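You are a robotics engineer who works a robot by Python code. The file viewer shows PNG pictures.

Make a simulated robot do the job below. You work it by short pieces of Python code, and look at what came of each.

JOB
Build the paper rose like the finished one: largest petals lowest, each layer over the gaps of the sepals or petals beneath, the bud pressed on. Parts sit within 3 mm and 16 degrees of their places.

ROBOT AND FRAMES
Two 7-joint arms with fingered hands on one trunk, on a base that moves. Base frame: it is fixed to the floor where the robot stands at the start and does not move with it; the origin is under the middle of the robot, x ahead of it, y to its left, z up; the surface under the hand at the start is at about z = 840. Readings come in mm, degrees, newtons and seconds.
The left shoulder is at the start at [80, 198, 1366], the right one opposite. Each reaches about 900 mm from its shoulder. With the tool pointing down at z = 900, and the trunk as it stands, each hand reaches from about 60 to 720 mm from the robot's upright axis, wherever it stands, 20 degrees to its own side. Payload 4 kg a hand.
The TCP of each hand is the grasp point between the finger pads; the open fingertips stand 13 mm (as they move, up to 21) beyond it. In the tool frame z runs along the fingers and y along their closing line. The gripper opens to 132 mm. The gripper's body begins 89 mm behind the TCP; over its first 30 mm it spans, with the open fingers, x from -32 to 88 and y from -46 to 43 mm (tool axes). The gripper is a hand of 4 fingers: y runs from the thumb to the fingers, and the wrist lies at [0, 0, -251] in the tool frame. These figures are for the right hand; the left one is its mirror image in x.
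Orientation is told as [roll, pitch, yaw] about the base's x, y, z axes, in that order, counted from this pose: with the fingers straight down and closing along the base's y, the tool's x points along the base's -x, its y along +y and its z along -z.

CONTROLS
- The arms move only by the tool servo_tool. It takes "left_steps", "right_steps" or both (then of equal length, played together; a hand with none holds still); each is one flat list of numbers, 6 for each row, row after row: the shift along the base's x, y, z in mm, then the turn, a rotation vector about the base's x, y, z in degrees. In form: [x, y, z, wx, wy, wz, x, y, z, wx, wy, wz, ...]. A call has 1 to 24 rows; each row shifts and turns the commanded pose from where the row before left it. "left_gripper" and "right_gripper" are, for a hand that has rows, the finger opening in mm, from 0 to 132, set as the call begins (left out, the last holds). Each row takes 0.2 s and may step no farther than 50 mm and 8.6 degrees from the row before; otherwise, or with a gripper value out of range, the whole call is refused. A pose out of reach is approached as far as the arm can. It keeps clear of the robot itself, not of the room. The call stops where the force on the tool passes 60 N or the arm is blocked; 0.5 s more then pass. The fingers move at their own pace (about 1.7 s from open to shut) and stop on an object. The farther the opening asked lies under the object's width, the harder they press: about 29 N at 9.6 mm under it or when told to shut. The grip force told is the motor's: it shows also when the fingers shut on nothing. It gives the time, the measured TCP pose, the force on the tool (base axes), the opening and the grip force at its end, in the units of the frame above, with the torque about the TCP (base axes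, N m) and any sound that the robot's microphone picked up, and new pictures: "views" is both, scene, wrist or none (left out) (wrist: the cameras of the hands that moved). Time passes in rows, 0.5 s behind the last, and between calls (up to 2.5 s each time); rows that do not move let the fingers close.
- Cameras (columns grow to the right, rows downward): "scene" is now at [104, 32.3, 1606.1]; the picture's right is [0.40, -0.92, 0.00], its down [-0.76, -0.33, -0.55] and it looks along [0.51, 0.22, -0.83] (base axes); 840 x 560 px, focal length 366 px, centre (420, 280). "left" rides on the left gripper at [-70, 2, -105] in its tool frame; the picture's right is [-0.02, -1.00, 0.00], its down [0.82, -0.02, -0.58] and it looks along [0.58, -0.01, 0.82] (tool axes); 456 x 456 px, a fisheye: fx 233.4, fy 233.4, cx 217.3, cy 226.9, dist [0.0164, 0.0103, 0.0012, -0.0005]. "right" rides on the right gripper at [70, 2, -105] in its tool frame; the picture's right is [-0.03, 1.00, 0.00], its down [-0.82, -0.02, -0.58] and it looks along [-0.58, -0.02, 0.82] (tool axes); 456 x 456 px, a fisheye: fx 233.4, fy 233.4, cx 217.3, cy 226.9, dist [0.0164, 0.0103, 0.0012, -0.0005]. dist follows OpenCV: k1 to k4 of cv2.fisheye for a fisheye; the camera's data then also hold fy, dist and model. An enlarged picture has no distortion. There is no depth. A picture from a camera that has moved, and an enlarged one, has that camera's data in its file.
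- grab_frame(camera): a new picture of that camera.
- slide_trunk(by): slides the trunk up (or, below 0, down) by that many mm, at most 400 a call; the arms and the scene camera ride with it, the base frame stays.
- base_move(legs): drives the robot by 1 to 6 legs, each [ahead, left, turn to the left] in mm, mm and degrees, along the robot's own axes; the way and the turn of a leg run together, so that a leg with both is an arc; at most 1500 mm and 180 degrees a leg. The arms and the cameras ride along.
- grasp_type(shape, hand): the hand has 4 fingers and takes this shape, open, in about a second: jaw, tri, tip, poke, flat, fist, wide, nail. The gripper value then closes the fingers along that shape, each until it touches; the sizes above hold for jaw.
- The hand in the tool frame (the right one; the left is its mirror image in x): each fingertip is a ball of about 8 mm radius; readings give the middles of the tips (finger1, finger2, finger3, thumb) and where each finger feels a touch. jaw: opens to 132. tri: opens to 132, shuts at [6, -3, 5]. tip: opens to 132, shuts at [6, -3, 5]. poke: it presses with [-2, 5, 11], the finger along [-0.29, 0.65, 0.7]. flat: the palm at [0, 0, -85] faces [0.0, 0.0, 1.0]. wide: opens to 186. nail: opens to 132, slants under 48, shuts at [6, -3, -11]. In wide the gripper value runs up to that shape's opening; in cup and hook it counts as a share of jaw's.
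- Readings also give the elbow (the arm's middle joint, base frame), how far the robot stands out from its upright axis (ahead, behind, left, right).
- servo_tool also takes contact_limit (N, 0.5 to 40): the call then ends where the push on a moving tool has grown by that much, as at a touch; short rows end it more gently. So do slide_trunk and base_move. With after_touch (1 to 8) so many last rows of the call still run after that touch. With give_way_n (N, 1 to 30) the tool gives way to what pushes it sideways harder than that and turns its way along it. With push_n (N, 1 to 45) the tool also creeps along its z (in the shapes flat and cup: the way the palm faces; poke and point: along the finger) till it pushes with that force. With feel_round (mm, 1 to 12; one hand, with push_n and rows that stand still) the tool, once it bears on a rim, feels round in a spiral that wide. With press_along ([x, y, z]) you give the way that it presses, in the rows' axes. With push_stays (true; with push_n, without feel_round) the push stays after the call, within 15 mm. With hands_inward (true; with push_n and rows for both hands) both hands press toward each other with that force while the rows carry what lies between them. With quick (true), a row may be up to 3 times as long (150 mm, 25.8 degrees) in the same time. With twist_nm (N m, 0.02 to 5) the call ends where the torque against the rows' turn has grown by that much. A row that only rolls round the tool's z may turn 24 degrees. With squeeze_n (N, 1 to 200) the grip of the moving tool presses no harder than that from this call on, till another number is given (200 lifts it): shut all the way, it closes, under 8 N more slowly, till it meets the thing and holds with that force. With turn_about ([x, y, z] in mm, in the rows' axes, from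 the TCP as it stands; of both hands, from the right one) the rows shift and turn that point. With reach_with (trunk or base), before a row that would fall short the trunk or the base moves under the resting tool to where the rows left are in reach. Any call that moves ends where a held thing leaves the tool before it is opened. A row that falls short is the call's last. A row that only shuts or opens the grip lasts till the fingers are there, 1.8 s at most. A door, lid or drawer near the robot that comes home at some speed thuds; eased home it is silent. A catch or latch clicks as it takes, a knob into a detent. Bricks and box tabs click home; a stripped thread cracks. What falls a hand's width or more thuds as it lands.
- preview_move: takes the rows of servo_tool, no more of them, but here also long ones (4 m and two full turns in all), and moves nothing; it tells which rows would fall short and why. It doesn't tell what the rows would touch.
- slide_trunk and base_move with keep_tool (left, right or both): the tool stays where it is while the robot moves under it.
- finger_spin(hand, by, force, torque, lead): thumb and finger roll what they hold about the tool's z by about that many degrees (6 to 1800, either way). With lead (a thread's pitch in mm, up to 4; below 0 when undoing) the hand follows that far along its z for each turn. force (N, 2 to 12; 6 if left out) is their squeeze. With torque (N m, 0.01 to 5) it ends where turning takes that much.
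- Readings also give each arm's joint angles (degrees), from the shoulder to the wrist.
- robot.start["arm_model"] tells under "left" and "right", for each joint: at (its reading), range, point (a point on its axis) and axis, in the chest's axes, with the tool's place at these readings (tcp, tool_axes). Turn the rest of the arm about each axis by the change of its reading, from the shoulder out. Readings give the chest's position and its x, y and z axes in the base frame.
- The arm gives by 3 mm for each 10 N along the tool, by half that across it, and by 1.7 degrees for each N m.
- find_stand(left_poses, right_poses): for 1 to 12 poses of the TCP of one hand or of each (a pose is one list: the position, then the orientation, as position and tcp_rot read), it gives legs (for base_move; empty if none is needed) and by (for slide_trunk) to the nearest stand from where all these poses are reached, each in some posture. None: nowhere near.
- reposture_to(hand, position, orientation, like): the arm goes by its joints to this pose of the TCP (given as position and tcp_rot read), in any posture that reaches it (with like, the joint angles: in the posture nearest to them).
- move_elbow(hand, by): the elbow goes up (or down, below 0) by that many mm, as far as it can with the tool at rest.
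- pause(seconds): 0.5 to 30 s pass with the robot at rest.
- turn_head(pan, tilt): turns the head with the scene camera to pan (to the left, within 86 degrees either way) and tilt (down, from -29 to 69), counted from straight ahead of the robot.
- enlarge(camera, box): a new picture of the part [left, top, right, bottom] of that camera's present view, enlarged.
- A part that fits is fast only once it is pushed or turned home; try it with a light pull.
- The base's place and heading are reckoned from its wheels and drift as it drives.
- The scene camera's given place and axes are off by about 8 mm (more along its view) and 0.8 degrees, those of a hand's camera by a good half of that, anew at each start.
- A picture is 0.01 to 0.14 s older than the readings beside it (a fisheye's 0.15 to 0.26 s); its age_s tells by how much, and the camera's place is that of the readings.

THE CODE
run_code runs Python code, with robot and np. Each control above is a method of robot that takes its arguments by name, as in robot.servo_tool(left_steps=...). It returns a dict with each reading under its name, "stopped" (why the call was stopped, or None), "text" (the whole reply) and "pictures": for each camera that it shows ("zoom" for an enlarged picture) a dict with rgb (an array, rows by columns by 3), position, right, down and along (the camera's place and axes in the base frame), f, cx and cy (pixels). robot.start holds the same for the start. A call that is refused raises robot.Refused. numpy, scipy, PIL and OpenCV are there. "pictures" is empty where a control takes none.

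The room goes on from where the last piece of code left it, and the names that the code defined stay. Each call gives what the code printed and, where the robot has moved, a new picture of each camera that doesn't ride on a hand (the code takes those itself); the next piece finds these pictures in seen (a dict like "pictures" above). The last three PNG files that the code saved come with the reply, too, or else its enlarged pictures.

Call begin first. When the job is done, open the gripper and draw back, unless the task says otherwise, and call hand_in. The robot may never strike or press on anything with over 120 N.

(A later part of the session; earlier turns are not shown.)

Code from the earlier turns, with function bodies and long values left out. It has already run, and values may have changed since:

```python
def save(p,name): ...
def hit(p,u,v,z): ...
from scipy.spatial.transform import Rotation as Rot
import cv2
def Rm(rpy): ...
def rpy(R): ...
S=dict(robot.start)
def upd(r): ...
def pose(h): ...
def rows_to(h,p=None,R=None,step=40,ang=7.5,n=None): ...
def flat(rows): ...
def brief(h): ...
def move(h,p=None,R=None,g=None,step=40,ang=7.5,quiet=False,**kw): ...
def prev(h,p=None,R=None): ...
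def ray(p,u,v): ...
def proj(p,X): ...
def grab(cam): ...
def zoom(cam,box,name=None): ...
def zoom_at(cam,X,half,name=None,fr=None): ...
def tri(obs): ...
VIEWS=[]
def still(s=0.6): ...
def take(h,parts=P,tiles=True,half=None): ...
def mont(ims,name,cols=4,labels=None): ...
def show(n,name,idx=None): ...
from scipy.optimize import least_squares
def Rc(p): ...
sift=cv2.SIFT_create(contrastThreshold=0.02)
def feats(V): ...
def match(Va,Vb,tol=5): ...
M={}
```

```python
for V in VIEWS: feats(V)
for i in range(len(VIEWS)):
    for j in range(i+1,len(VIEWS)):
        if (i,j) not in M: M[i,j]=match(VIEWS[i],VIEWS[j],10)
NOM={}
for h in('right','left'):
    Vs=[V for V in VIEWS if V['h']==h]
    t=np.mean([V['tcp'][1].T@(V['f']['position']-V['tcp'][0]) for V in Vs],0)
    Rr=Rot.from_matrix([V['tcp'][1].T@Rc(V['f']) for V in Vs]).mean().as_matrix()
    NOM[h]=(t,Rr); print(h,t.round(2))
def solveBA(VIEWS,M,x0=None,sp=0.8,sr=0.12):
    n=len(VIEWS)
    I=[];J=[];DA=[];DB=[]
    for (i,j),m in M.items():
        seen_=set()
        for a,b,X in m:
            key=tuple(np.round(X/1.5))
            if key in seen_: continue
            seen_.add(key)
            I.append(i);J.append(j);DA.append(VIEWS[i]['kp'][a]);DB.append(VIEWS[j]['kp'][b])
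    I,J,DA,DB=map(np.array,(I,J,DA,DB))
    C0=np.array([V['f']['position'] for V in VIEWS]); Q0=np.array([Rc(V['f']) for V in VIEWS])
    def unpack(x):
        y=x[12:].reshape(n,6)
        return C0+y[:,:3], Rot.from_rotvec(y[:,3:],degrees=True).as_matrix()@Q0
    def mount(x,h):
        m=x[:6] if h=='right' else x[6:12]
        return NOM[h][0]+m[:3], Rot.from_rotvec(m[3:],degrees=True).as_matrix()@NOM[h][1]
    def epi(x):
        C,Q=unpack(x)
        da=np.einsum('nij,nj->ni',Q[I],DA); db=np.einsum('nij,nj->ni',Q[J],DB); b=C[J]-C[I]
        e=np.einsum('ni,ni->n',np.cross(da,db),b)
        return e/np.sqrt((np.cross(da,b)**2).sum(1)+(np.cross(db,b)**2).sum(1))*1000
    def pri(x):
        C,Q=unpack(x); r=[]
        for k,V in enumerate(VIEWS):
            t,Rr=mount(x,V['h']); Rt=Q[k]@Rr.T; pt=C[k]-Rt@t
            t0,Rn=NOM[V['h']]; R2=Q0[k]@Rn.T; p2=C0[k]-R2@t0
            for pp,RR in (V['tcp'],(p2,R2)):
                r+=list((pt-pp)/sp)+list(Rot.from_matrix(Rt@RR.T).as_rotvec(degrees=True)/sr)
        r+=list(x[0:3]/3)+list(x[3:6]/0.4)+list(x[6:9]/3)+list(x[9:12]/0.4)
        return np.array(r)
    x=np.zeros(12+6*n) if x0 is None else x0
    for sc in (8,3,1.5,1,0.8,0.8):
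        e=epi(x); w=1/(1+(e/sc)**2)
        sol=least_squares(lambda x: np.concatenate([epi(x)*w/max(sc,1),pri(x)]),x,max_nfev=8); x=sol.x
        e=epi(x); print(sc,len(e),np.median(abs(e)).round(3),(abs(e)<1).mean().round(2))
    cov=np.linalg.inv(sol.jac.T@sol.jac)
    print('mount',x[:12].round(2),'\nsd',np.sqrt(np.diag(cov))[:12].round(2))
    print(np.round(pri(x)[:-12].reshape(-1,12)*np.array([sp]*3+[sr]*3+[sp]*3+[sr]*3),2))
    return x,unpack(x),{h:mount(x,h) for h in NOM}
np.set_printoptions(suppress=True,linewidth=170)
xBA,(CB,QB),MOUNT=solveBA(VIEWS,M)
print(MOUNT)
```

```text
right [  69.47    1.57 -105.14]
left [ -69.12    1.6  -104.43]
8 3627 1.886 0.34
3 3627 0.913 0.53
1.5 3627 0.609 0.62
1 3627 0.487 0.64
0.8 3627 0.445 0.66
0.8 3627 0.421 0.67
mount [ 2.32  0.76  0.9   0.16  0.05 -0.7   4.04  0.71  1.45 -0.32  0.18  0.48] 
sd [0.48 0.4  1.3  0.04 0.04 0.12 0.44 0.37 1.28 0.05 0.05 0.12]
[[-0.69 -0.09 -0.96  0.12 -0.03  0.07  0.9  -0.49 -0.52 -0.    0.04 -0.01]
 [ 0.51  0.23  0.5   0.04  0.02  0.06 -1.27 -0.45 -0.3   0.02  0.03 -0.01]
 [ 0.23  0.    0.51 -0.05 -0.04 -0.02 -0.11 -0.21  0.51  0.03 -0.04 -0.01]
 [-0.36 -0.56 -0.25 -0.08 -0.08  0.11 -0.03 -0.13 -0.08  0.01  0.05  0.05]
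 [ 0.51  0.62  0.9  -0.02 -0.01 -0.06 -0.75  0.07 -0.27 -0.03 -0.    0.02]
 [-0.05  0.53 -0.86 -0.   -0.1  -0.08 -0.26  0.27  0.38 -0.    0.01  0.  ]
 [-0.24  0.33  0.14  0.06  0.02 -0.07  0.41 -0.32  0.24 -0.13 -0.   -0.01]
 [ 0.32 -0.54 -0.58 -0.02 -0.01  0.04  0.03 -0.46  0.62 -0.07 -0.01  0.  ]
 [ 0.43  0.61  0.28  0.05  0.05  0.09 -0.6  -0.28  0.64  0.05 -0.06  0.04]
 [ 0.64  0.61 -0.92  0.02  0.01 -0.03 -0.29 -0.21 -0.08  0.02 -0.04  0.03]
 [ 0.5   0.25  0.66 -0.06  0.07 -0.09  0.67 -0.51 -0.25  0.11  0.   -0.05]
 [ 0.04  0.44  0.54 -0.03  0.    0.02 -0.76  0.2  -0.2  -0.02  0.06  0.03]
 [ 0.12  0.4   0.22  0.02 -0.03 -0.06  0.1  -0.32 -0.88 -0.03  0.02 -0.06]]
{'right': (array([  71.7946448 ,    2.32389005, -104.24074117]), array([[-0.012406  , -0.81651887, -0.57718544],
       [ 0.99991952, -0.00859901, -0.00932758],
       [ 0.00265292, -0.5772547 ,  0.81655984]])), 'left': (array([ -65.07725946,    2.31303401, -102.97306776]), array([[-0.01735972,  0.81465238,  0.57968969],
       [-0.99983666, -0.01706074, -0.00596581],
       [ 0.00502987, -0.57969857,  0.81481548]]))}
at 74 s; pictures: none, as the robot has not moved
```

```python
def setpose(p,C,Q):
    if 'raw' not in p: p['raw']=(p['position'].copy(),Rc(p))
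    p['position']=C.copy(); p['right'],p['down'],p['along']=Q[:,0].copy(),Q[:,1].copy(),Q[:,2].copy()
for k,V in enumerate(VIEWS):
    for p in V['tiles']+list(V['z'].values()): setpose(p,CB[k],QB[k])
def Z(k,n): return VIEWS[k]['z'][n]
def T(n,d): return tri([(Z(k,n),u%456+.5,v%456+.5) for k,(u,v) in d.items()])
print('L1',T('L1',{0:(216,223),1:(666,215),2:(1137,220),3:(1596,216),4:(248,690),5:(677,677),6:(1114,687)}))
print('L2',T('L2',{0:(269,272),1:(708,252),3:(1568,265),4:(188,735),5:(717,757),6:(1198,680),7:(109,194),8:(624,167),9:(1123,278),10:(1655,256),11:(317,655),12:(754,622)}))
print('L4',T('L4',{0:(220,283),1:(672,269),2:(1123,246),3:(1548,247),4:(178,693),5:(657,761),6:(1186,702)}))
print('L5',T('L5',{0:(244,282),1:(691,258),2:(1133,247),3:(1545,266),4:(171,709),5:(693,766),6:(1184,700)}))
print('L5pin',T('L5',{0:(257,262),1:(701,244),3:(1577,268),4:(199,733),5:(712,747),6:(1174,683)}))
print('bud',T('bud',{0:(265,307),1:(715,302),2:(1147,300),3:(1577,308),4:(182,768),5:(705,777),6:(1191,722)}))
print('sepal',T('pin',{0:(247,202),1:(692,281),2:(1121,268),6:(751,726),8:(663,179),10:(1618,252),11:(261,706)}))
print('tip',T('pin',{0:(244,169),1:(696,317),2:(1136,349),6:(691,752),8:(694,286),10:(1613,232),11:(215,747)}))
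mont([cv2.resize(Z(5,'L1')['rgb'],None,fx=2,fy=2,interpolation=cv2.INTER_CUBIC),cv2.resize(Z(6,'L4')['rgb'],None,fx=2,fy=2,interpolation=cv2.INTER_CUBIC)],'a.png')
show('L3','b.png')
```

```text
L1 (array([709.64, 288.11, 861.22]), array([0.28, 0.09, 0.24, 0.16, 0.2 , 0.1 , 0.15]))
L2 (array([749.73, 195.09, 851.5 ]), array([0.32, 0.28, 0.32, 0.33, 0.32, 0.25, 2.65, 0.44, 0.31, 0.65, 0.53, 0.54]))
L4 (array([572.49, 267.26, 861.26]), array([0.21, 0.22, 0.18, 0.22, 0.07, 0.09, 0.04]))
L5 (array([667.65, 166.74, 861.78]), array([0.19, 0.19, 0.06, 0.21, 0.06, 0.12, 0.14]))
L5pin (array([661.86, 169.82, 863.45]), array([0.25, 0.14, 0.19, 0.12, 0.28, 0.21]))
bud (array([635.32, 277.59, 885.89]), array([0.31, 0.26, 0.16, 0.44, 0.06, 0.16, 0.4 ]))
sepal (array([491.93, 197.79, 919.67]), array([0.14, 0.41, 0.24, 0.24, 0.72, 0.41, 0.19]))
tip (array([492.09, 197.96, 950.41]), array([0.33, 0.66, 0.34, 0.11, 0.83, 0.85, 0.29]))
at 74 s; pictures: a.png, b.png
```

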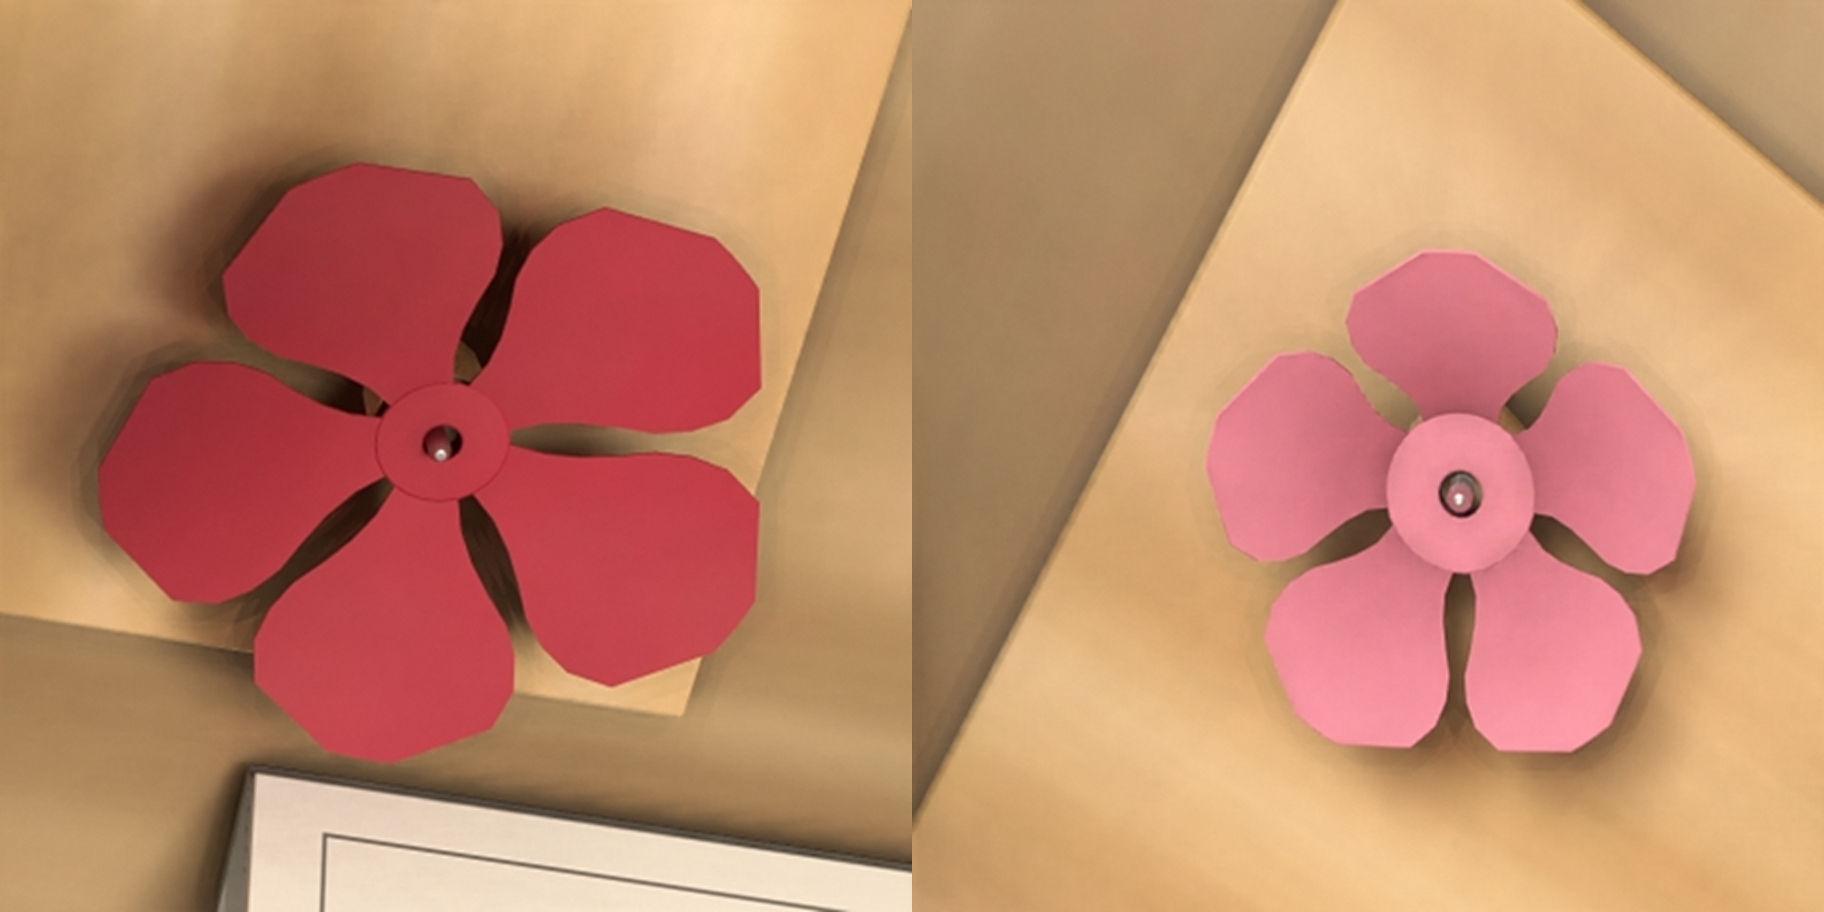

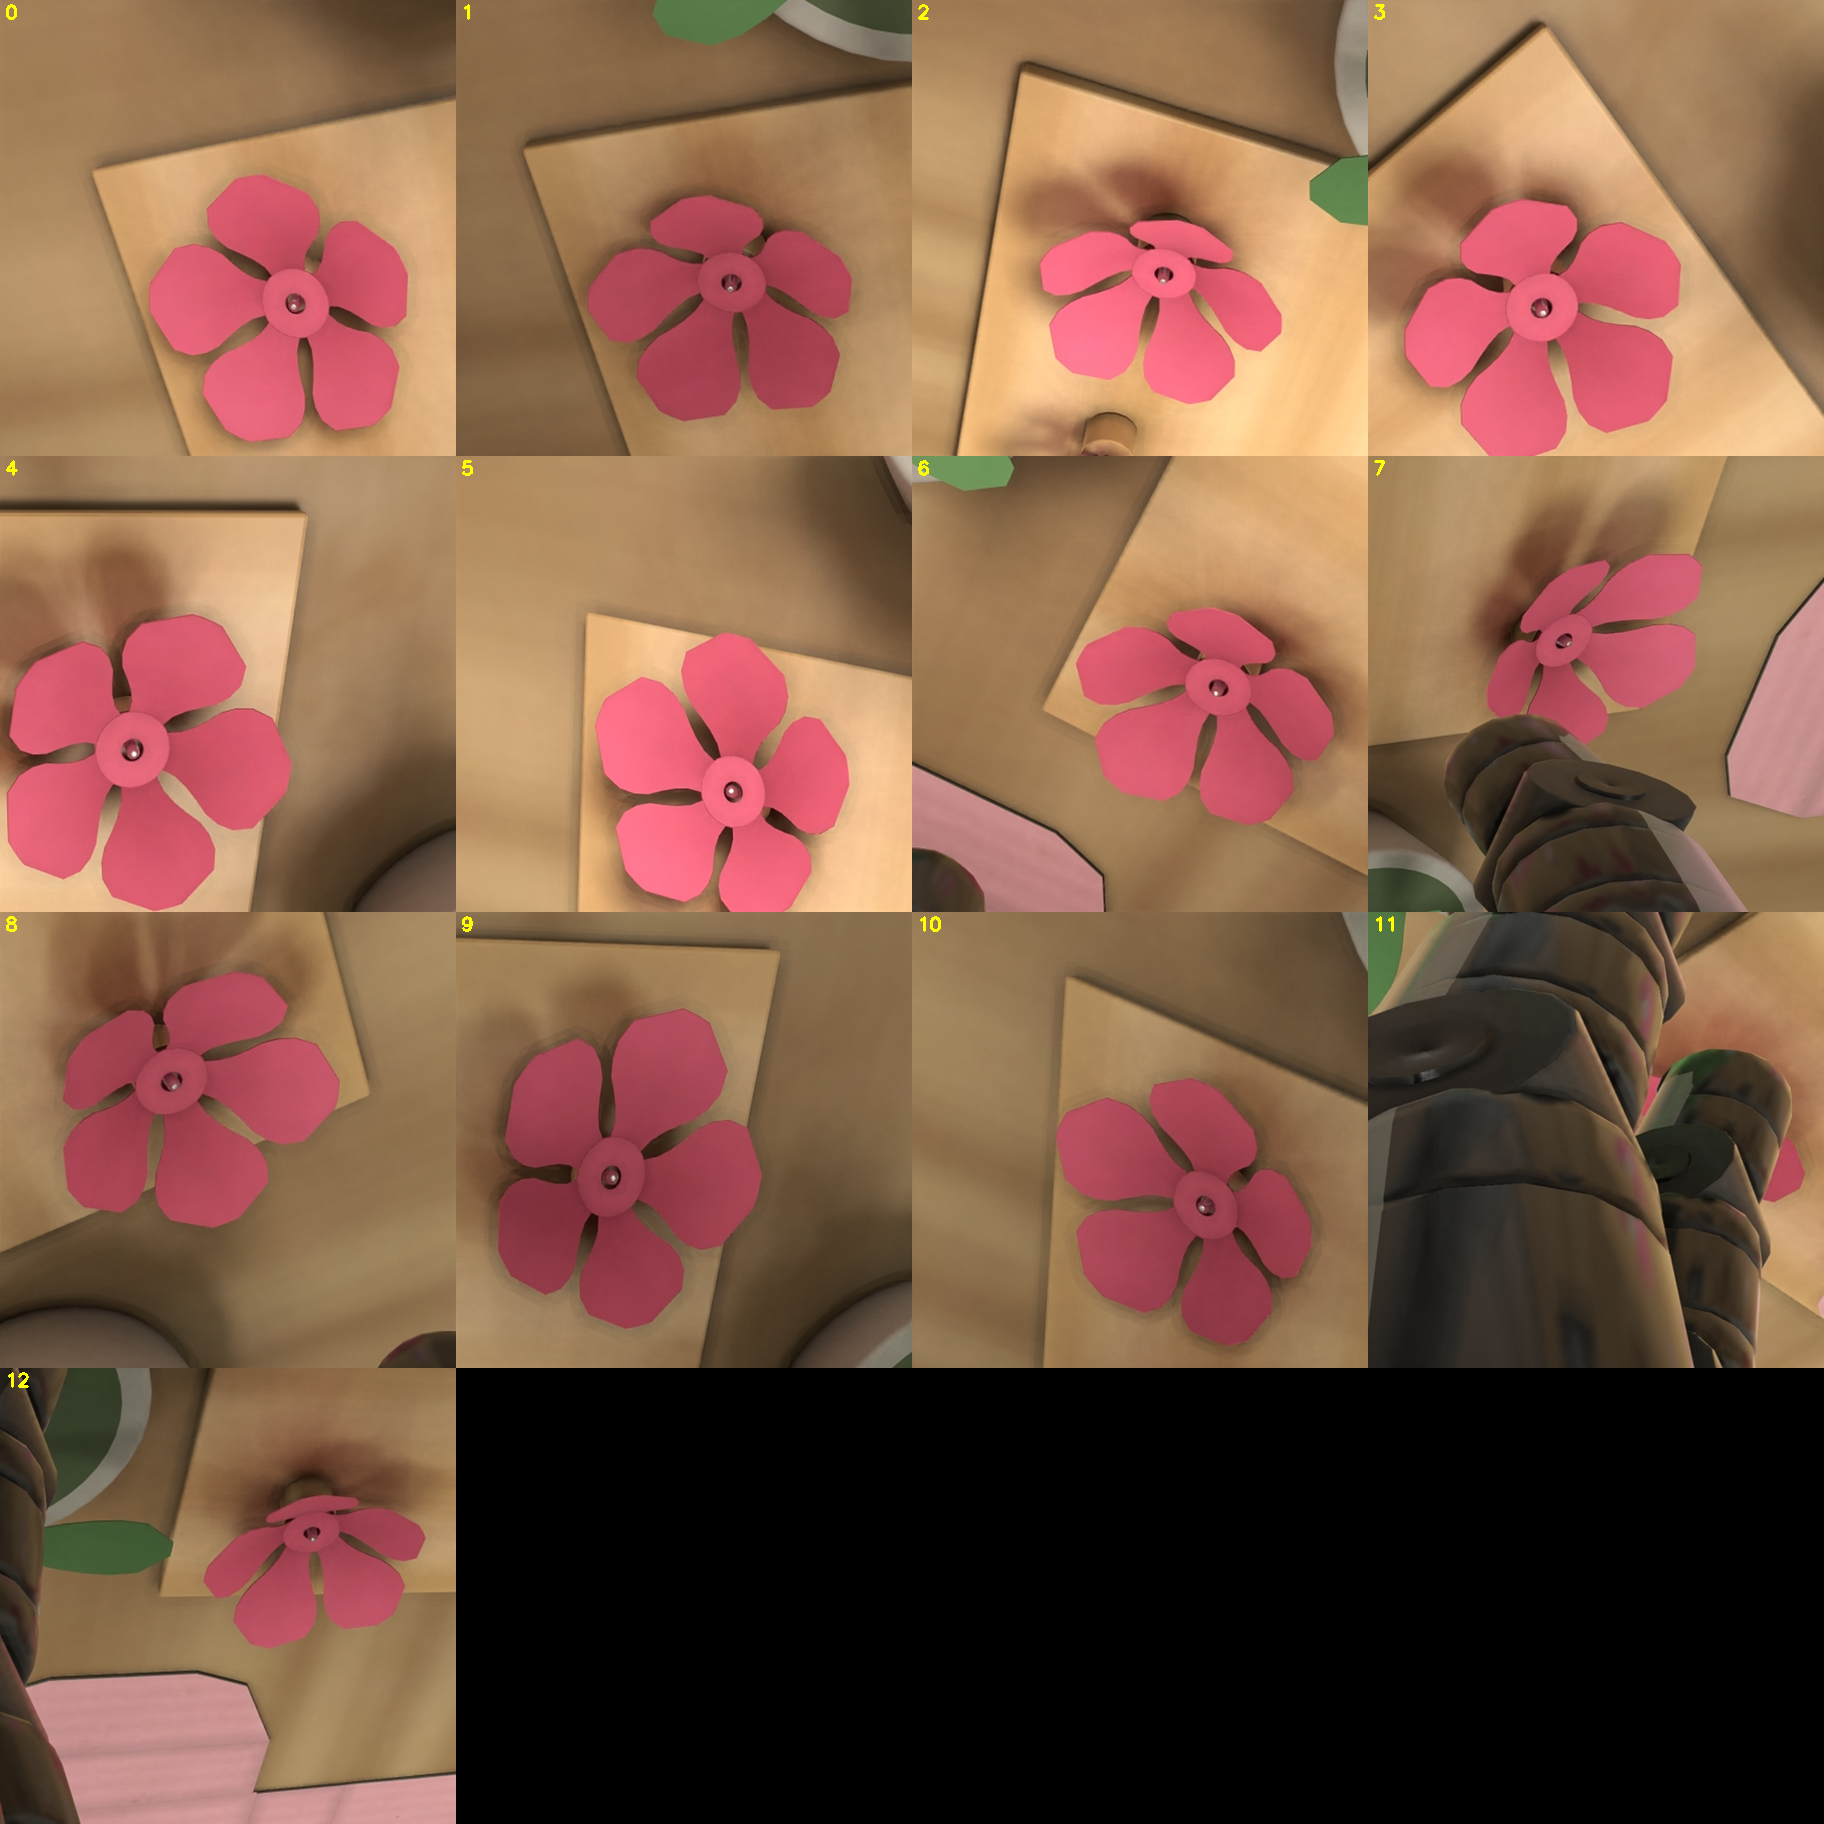

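```python
from scipy.ndimage import map_coordinates, distance_transform_edt as edt, gaussian_filter
def mask(p,kind='pink'):
    I=cv2.GaussianBlur(p['rgb'].astype(np.float32),(0,0),0.8); s=I.sum(2)+1
    r,g,b=I[...,0]/s,I[...,1]/s,I[...,2]/s
    if kind=='pink': m=((b-g)>-0.035)&((r-g)>0.07)&(s>110)
    elif kind=='green': m=((g-r)>0.095)&(s>150)
    return m
def sdf(p,kind='pink'):
    key='sdf'+kind
    if key not in p:
        m=mask(p,kind); m=cv2.morphologyEx(m.astype(np.uint8),cv2.MORPH_OPEN,np.ones((3,3),np.uint8)).astype(bool)
        d=np.where(m,-(edt(m)-.5),edt(~m)-.5); p[key]=gaussian_filter(d,0.7).astype(np.float32)
    return p[key]
TT=np.array([0,.14,.28,.43,.57,.71,.86,1.0])
def shape0(R,H,wmax=None):
    r=7.3+(R-7.3)*TT; ph=np.radians([26,26,28,30,31,30,25,8])
    if wmax: ph=np.arcsin(np.array([1.5,2,3,4.2,5.3,6,5.5,2])/r)
    return np.stack([r*np.cos(ph),r*np.sin(ph),H*TT],1)
def outline(sh,n=3,k0=0):
    P_=np.vstack([sh[k0:],(sh[k0:]*[1,-1,1])[::-1]])
    t=(np.arange(n)+.5)/n
    Q=(P_[:-1,None]*(1-t)[None,:,None]+P_[1:,None]*t[None,:,None]).reshape(-1,3)
    return np.vstack([Rot.from_euler('z',72*k,degrees=True).apply(Q) for k in range(5)])
def LR(q): return (Rot.from_rotvec([q[3],q[4],0],degrees=True)*Rot.from_euler('z',q[5],degrees=True)).as_matrix()
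def place(q,X): return X@LR(q).T+q[:3]
def resid(views,q,X,kind):
    W=place(q,X); out=[]
    for p in views:
        uv=proj(p,W)-.5; H,Wd=p['rgb'].shape[:2]
        ok=(uv[:,0]>1)&(uv[:,0]<Wd-2)&(uv[:,1]>1)&(uv[:,1]<H-2)
        d=map_coordinates(sdf(p,kind),[uv[:,1],uv[:,0]],order=1,mode='nearest')
        sc=((np.array(q[:3])-p['position'])@p['along'])/p['f']
        out.append(np.where(ok,d*sc,0.5))
    return np.concatenate(out)
def fitpose(views,q,sh,kind='pink',free=False,scales=(2,.7,.3),hub=None):
    q=np.array(q,float); sh=sh.copy(); s0=sh.copy()
    def f(x,raw=False):
        s=x[6:].reshape(-1,3) if free else sh
        r=resid(views,x[:6],outline(s),kind)
        ex=[]
        if hub is not None: ex+=list((x[:3]-hub)*10)
        if free:
            rr=np.hypot(s[:,0],s[:,1]); ex+=list(np.diff(rr,2)[:-1]*0.3)+[(rr[0]-7.4)*2]+list(np.diff(s[:,2],2)*0.3)+list(np.diff(rr,2)[-1:]*0.05)
        return r,np.array(ex)
    x=np.concatenate([q,sh.ravel()]) if free else q
    for sc in scales:
        def g(x):
            r,ex=f(x); return np.concatenate([np.sign(r)*sc*np.sqrt(np.log1p((r/sc)**2)),ex])
        x=least_squares(g,x,diff_step=None,x_scale=1.0,max_nfev=25,jac=lambda x: numjac(g,x)).x
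    r,_=f(x)
    return x[:6],(x[6:].reshape(-1,3) if free else sh),(np.median(abs(r)).round(3),(abs(r)<.4).mean().round(2))
def numjac(g,x,h=0.03):
    g0=g(x); return np.stack([(g(x+h*e)-g0)/h for e in np.eye(len(x))],1)
def draw(p,q,sh,col=(0,255,255),img=None):
    im=p['rgb'].copy() if img is None else img
    for u,v in proj(p,place(np.array(q),outline(sh))): cv2.circle(im,(int(u),int(v)),1,col,-1)
    u,v=proj(p,q[:3])[0]; cv2.drawMarker(im,(int(u),int(v)),col,0,7,1)
    return im
print('L3',T('L3',{0:(295,302),1:(731,282),2:(1164,273),3:(1542,307),4:(132,749),5:(733,792),6:(1218,687)}))
HUB=dict(L1=[709.64,288.11,861.22],L2=[749.73,195.09,851.5],L3=T('L3',{0:(295,302),1:(731,282),2:(1164,273),3:(1542,307),4:(132,749),5:(733,792),6:(1218,687)})[0],L4=[572.49,267.26,861.26],L5=[667.65,166.74,861.78],pin=[491.93,197.79,919.67])
INIT=dict(L1=(37,9),L2=(33,12),L3=(28,14),L4=(23,15),L5=(19,16),pin=(45,3))
USE=dict(L1=[0,1,2,3,5,6,8,9,10],L2=[0,1,3,4,5,6,9,11],L3=[0,1,2,3,4,5,6,8,9,10],L4=[0,1,3,4,5,6,8,9,10],L5=[0,1,3,4,5,6,8,9],pin=[1,2,6,8])
SH={};Q={};ims=[]
for n in ['L1','L3','L4','L5','L2','pin']:
    vs=[Z(k,n) for k in USE[n]]; kind='green' if n=='pin' else 'pink'
    sh=shape0(*INIT[n],wmax=(n=='pin')); best=None
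    for tilt in ([(0,0)] if n!='L2' else [(-10,20),(-15,15),(0,20)]):
      for y in range(0,72,4):
        q=np.array(list(HUB[n])+[*tilt,y]); c=np.log1p(resid(vs,q,outline(sh),kind)**2).sum()
        if best is None or c<best[0]: best=(c,q)
    q,_,st=fitpose(vs,best[1],sh,kind,hub=np.array(HUB[n]),scales=(3,))
    q,sh,st=fitpose(vs,q,sh,kind,free=True,hub=np.array(HUB[n]),scales=(2,.7,.3))
    SH[n]=sh;Q[n]=q; print(n,q.round(2),st); print(np.c_[np.hypot(sh[:,0],sh[:,1]),np.degrees(np.arctan2(sh[:,1],sh[:,0])),sh[:,2]].T.round(1))
    ims+=[draw(vs[0],q,sh),draw(vs[3],q,sh)]
mont(ims,'a.png')
```

```text
L3 (array([590.4 , 158.01, 861.12]), array([0.25, 0.09, 0.02, 0.15, 0.08, 0.18, 0.11]))
L1 [709.76 288.11 861.23   0.12  -0.23   6.58] (np.float64(0.12), np.float64(0.95))
[[ 7.5 11.9 15.7 19.2 24.6 30.2 34.4 38.4]
 [31.3 27.  28.9 31.3 33.6 30.6 24.   5.6]
 [-0.2  0.9  1.9  2.8  4.   5.1  5.9  6.8]]
L3 [590.48 157.95 861.13   0.16   0.17  43.35] (np.float64(0.124), np.float64(0.92))
[[ 7.5 10.3 13.1 15.7 18.9 22.7 25.8 28.5]
 [31.7 27.2 29.  31.8 33.8 31.  24.3  5.7]
 [-0.1  2.3  4.7  6.8  9.1 11.5 13.4 15. ]]
L4 [572.52 267.23 861.26   0.28   0.29  60.37] (np.float64(0.119), np.float64(0.93))
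[[ 7.9 12.6 15.6 17.9 19.2 19.8 21.4 23.5]
 [26.8 29.4 33.6 32.1 30.2 28.7 23.9  5.6]
 [ 0.1  5.6  8.9 11.1 12.3 12.9 14.2 16. ]]
L5 [667.71 166.7  861.79  -2.89  -4.14   2.95] (np.float64(0.092), np.float64(0.91))
[[ 7.7 10.5 13.  14.8 15.9 16.3 17.  18.4]
 [27.  28.1 33.3 31.5 28.5 26.5 23.3  5.6]
 [ 0.3  4.6  8.3 10.5 11.7 12.3 13.1 14.6]]
L2 [749.71 195.2  851.5   -7.01  14.53  25.2 ] (np.float64(0.11), np.float64(0.93))
[[ 7.6 14.9 21.5 26.4 28.4 29.3 30.2 33.4]
 [28.3 29.4 34.3 31.  27.1 25.5 23.6  5.6]
 [-0.2  3.7  6.8  8.9  9.8 10.1 10.4 11.7]]
pin [492.08 197.89 919.67  -0.11   0.23   9.29] (np.float64(0.174), np.float64(0.84))
[[ 7.4 13.6 19.  24.5 29.8 34.8 39.4 43.7]
 [11.3  9.  10.  11.5 11.7 10.7  8.4  1.9]
 [ 0.1  0.4  0.5  0.7  0.9  1.1  1.2  1.3]]
at 74 s; pictures: a.png
```

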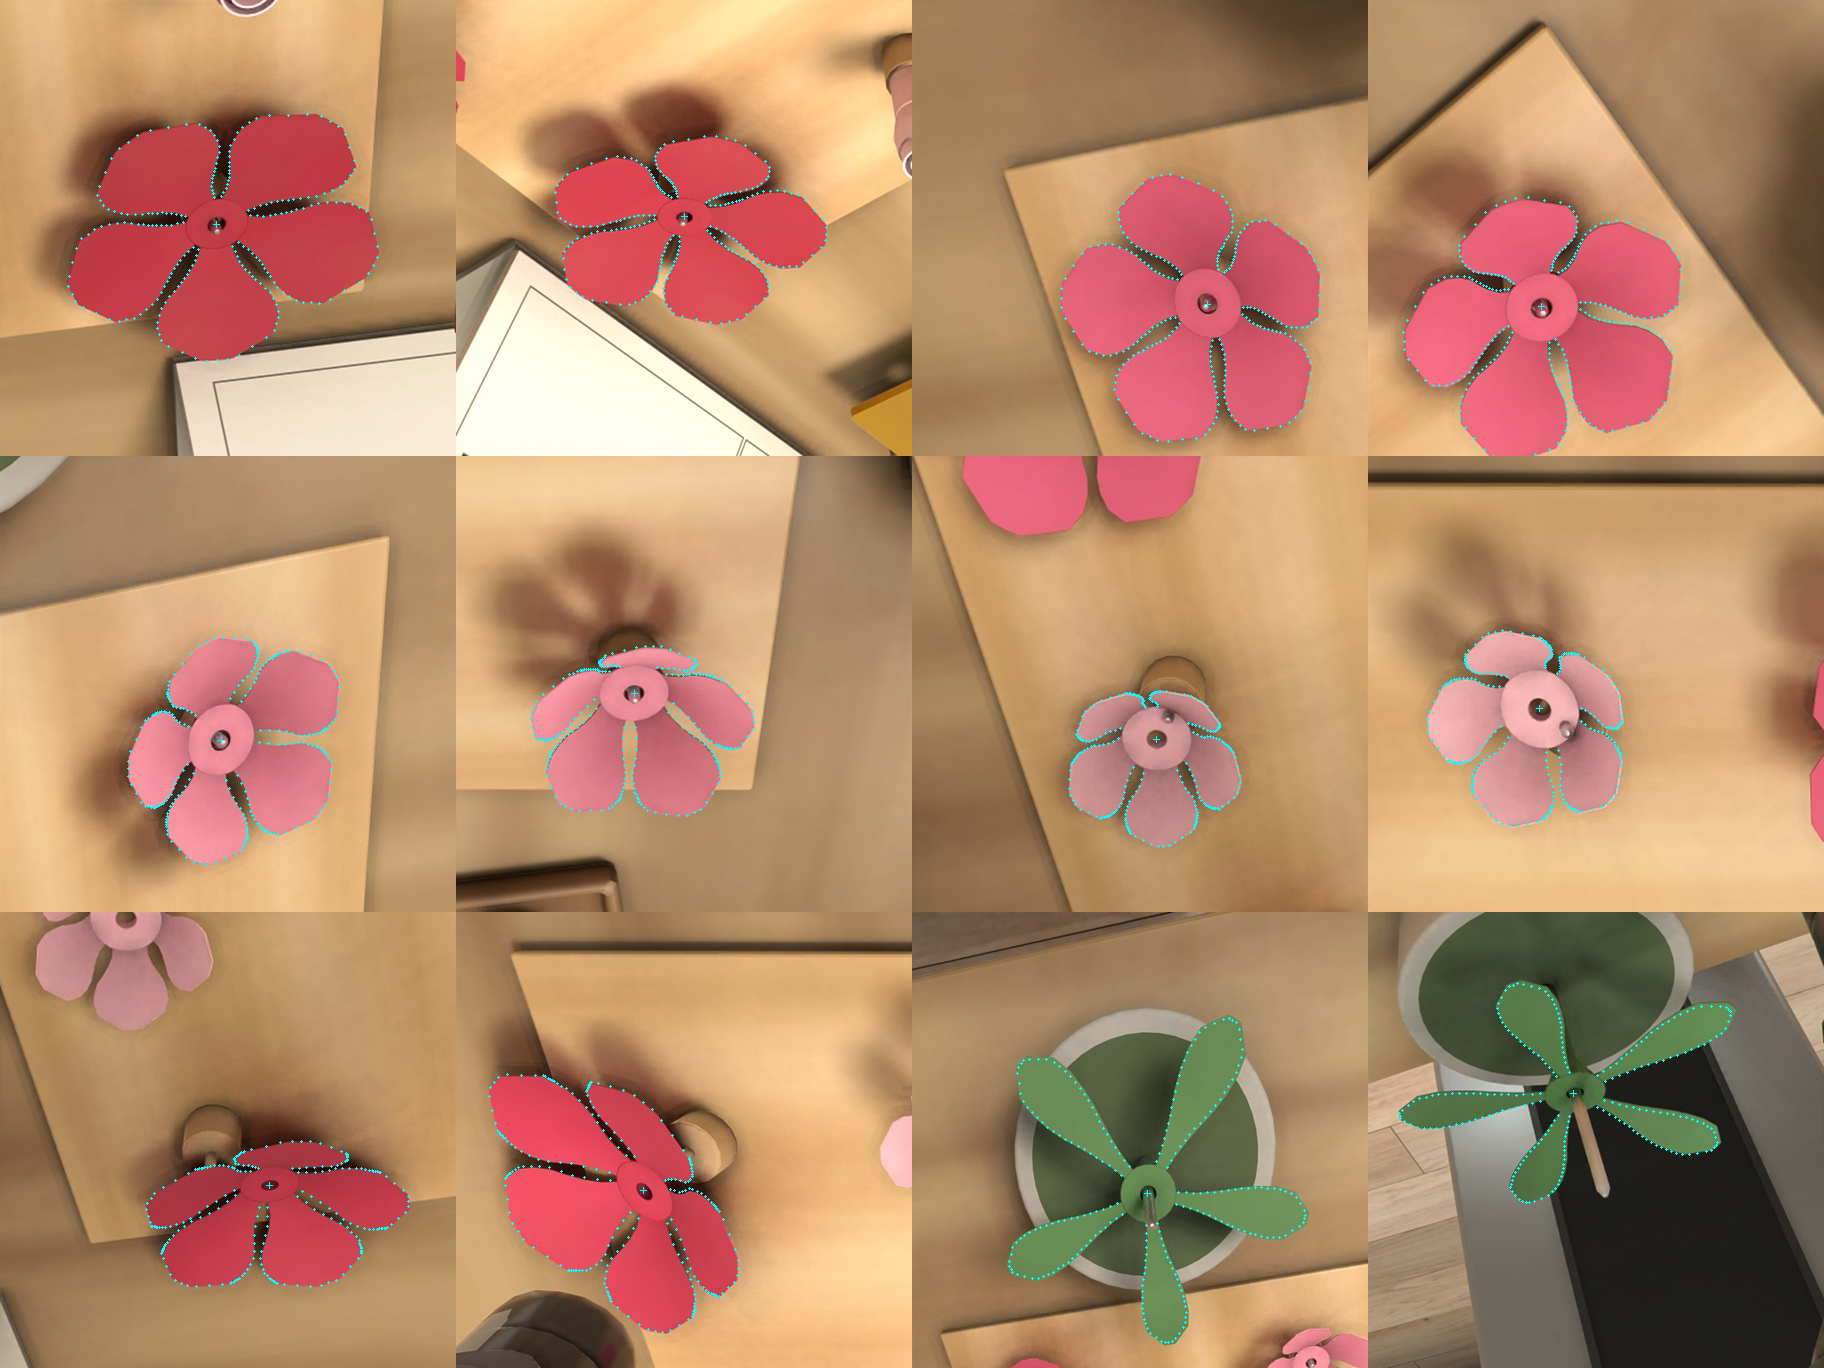

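```python
def Rw(ax,a): return Rot.from_euler(ax,a,degrees=True).as_matrix()
ROBS=Rw('x',-55)@Rm([0,0,90])
def camfix(p):
    # corrected camera pose from mount calibration, mean of both readings
    h=p['cam']; 
    if 'raw' not in p: p['raw']=(p['position'].copy(),Rc(p))
    C0,Q0=p['raw']; t0,Rn=NOM[h]; R2=Q0@Rn.T; p2=C0-R2@t0
    pt=(p2+p['tcp'][0])/2; Rt=Rot.from_matrix([R2,p['tcp'][1]]).mean().as_matrix()
    t,Rr=MOUNT[h]; setpose(p,pt+Rt@t,Rt@Rr); p['tcpm']=(pt,Rt); return p
def look(h,X,rad,name=None,fr=None):
    f=fr or grab(h); dist=np.linalg.norm(np.array(X)-f['position'])
    g=dict(f); g['cam']=h; g['tcp']=pose(h); camfix(g)
    p=zoom_at(h,X,max(20,min(110,233*rad/dist)),name,g); return camfix(p)
prev('left',[540,380,945],ROBS)
move('left',[540,380,990],ROBS)
prev('left',[560,380,925],ROBS)
print(S['left_joint angles'],S['left_elbow'])
still(); save(grab('left'),'a.png')
```

```text
every row is in reach
left fingertips at the last pose, as now bent (base frame): [[467.0, 385.0, 926.0], [467.0, 366.0, 956.0], [615.0, 366.0, 956.0], [615.0, 385.0, 926.0]]
left [540.0, 381.5, 988.9] [-0.2, 55.1, 89.5] F [0.4, -0.4, 0.1] w 132.0 gf 0.0 stop None t 76.0
every row is in reach
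left fingertips at the last pose, as now bent (base frame): [[486.0, 384.0, 907.0], [486.0, 364.0, 938.0], [634.0, 365.0, 937.0], [634.0, 385.0, 907.0]]
[33.9, -16.0, 71.8, 35.4, 125.8, -165.2, -125.0] [286.4, 415.8, 1159.9]
at 77 s; pictures: scene, a.png
```

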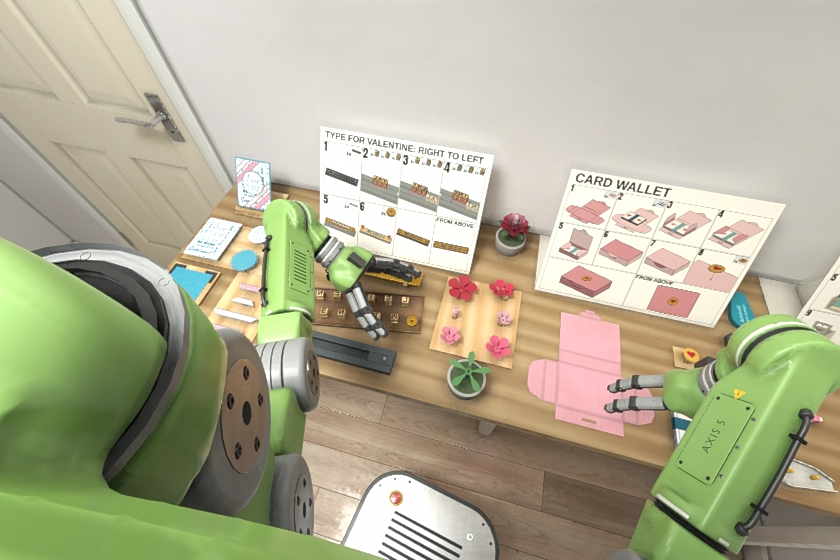

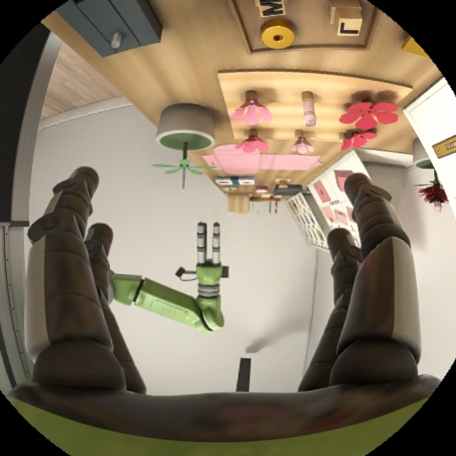

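```python
move('left',[570,365,915],ROBS)
still(); f=grab('left')
def up(p): return np.ascontiguousarray(p['rgb'][::-1,::-1])
side={n:look('left',X,r,None,f) for n,X,r in [('L4',Q['L4'][:3],30),('bud',[635,277,866],30),('L1',Q['L1'][:3],45),('L5',Q['L5'][:3],28),('L2',Q['L2'][:3],45),('L3',Q['L3'][:3],35),('pin',[492,198,925],45),('ref',[895,212,930],55)]}
mont([up(p) for p in side.values()],'a.png',labels=list(side))
print(S['left_joint angles'],S['left_elbow'])
```

```text
left [570.1, 364.4, 916.8] [0.2, 55.0, 90.0] F [0.8, 0.8, -0.1] w 132.0 gf 0.1 stop None t 77.6
[29.9, -3.0, 46.9, 41.5, 106.9, -144.7, -144.8] [307.0, 417.7, 1120.8]
at 78 s; pictures: scene, a.png
```

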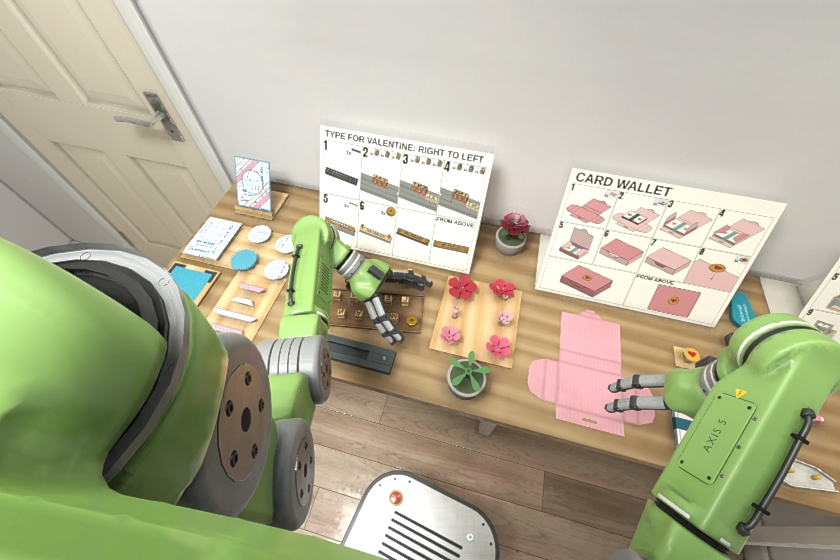

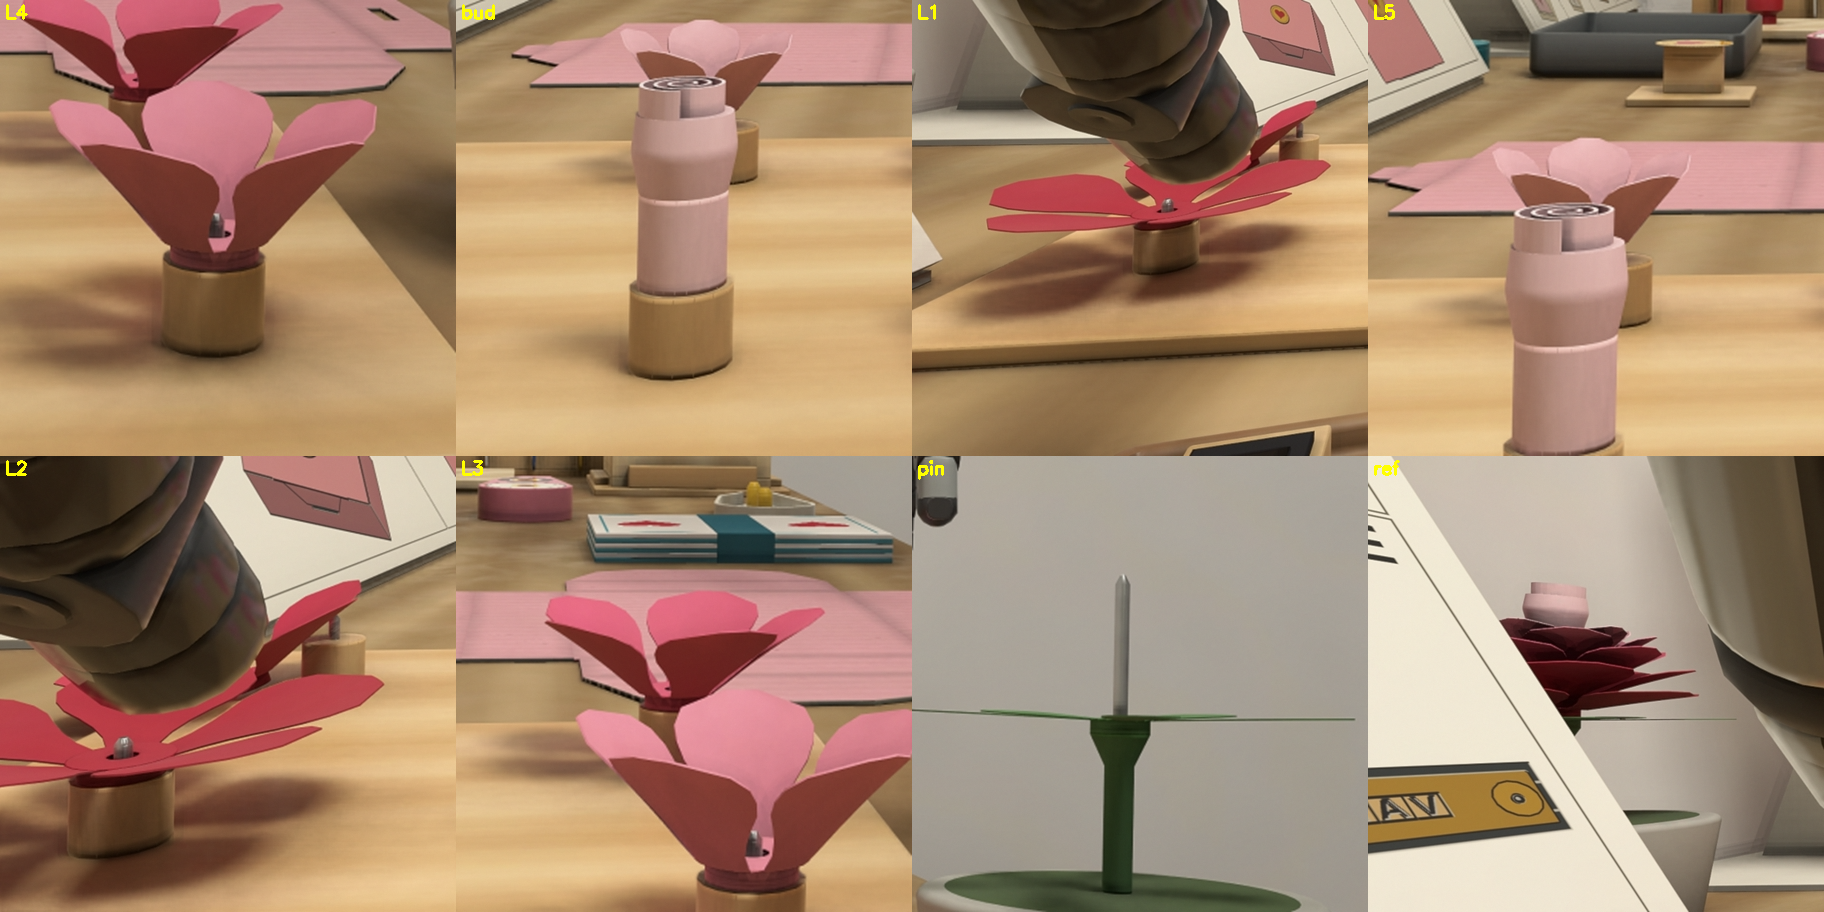

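```python
def unup(u,v): return 456-(u%456+.5),456-(v%456+.5)
def onvert(p,u,v,xy):
    # point on the ray nearest (horizontally) to the vertical line at xy
    d=ray(p,u,v); t=(np.array(xy)-p['position'][:2])@d[:2]/(d[:2]@d[:2]); return (p['position']+t*d).round(2)
for nm,(u,v) in dict(pegbotL=(162,342),pegtopL=(163,260),pegtopR=(264,262),discL=(168,240),tip=(217,213)).items(): print('L4',nm,onvert(side['L4'],*unup(u,v),Q['L4'][:2]))
for nm,(u,v) in dict(pegbot=(628,364),botL=(638,284),botR=(727,281),seam=(639,197),bulL=(631,153),bulR=(737,150),shL=(636,115),topL=(640,84),topR=(724,81)).items(): print('bud',nm,onvert(side['bud'],*unup(u,v),[635.3,277.6]))
for nm,(u,v) in dict(tip=(1123,573),L=(1115,600),R=(1130,600),hub=(1120,716),hubL=(1091,730),hubR=(1150,730)).items(): print('pin',nm,onvert(side['pin'],*unup(u,v),Q['pin'][:2]))
move('left',[492,330,945],ROBS)
REF=[]
for p,o in [([640,120,1030],[0,-20,15]),([700,190,1050],[0,-15,0])]:
    prev('right',p,Rm(o))
```

```text
L4 pegbotL [581.25 267.74 844.03]
L4 pegtopL [581.33 267.75 855.23]
L4 pegtopR [567.51 267.25 855.1 ]
L4 discL [580.7  267.69 857.96]
L4 tip [574.07 267.27 861.68]
bud pegbot [643.78 280.7  845.17]
bud botL [642.75 280.28 856.24]
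bud botR [631.41 276.43 855.72]
bud seam [642.84 280.32 868.44]
bud bulL [643.93 280.76 874.68]
bud bulR [630.43 276.17 874.38]
bud shL [643.41 280.55 879.97]
bud topL [643.   280.38 884.29]
bud topR [632.32 276.7  884.29]
pin tip [493.22 197.59 948.26]
pin L [494.68 197.23 942.66]
pin R [491.77 197.97 942.66]
pin hub [493.32 197.57 918.61]
pin hubL [498.95 196.24 915.57]
pin hubR [487.51 199.18 915.85]
left [490.7, 330.8, 946.0] [0.0, 55.0, 90.2] F [0.1, 0.0, 0.7] w 132.0 gf 0.1 stop None t 79.2
every row is in reach
right fingertips at the last pose, as now bent (base frame): [[607.0, 186.0, 1020.0], [640.0, 195.0, 1033.0], [678.0, 52.0, 1033.0], [646.0, 43.0, 1020.0]]
every row is in reach
right fingertips at the last pose, as now bent (base frame): [[685.0, 262.0, 1041.0], [720.0, 262.0, 1050.0], [720.0, 114.0, 1050.0], [685.0, 114.0, 1041.0]]
at 79 s; pictures: scene
```

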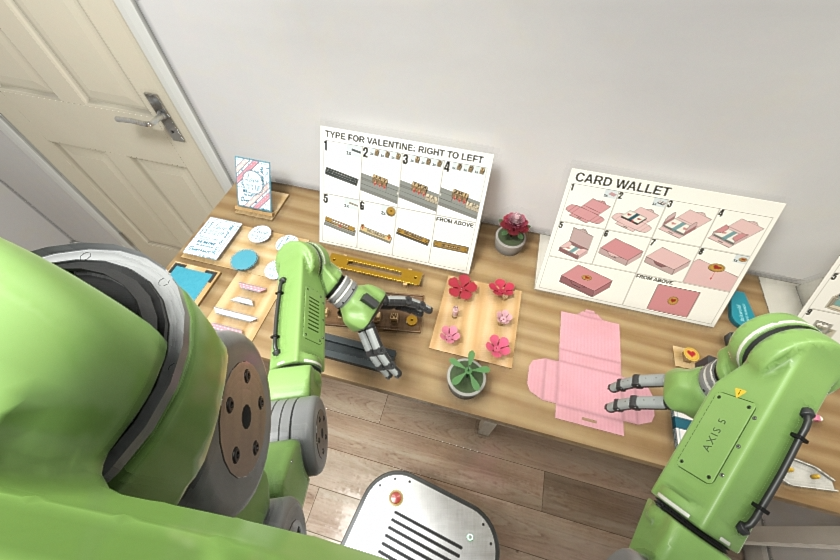

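```python
move('right',[600,60,1030],Rm([0,0,0]))
REF=[]
for p,o in [([660,130,1030],[0,-15,15]),([720,195,1060],[0,-10,0]),([680,200,950],[0,-35,0])]:
    move('right',p,Rm(o)); still(); REF.append(look('right',[890,212,935],52))
mont([cv2.resize(up(p),None,fx=1.33,fy=1.33,interpolation=cv2.INTER_CUBIC) for p in REF],'a.png')
print(S['right_joint angles'])
```

```text
right [604.2, 58.9, 1032.7] [-0.4, 0.0, 0.3] F [0.7, 1.3, 0.4] w 132.0 gf 0.0 stop None t 80.6
right [661.3, 128.9, 1027.1] [0.4, -15.1, 14.9] F [0.5, 0.5, 0.2] w 132.0 gf 0.1 stop None t 81.8
right [720.1, 194.8, 1061.5] [-0.3, -10.1, -0.2] F [-0.5, -0.2, -1.0] w 132.0 gf 0.0 stop None t 83.4
right [675.5, 200.7, 948.3] [0.1, -35.0, 0.1] F [0.0, -0.2, 0.0] w 132.0 gf 0.1 stop None t 85.3
[-35.8, -0.1, 30.8, 80.3, 130.1, 98.4, 93.5]
at 86 s; pictures: scene, a.png
```

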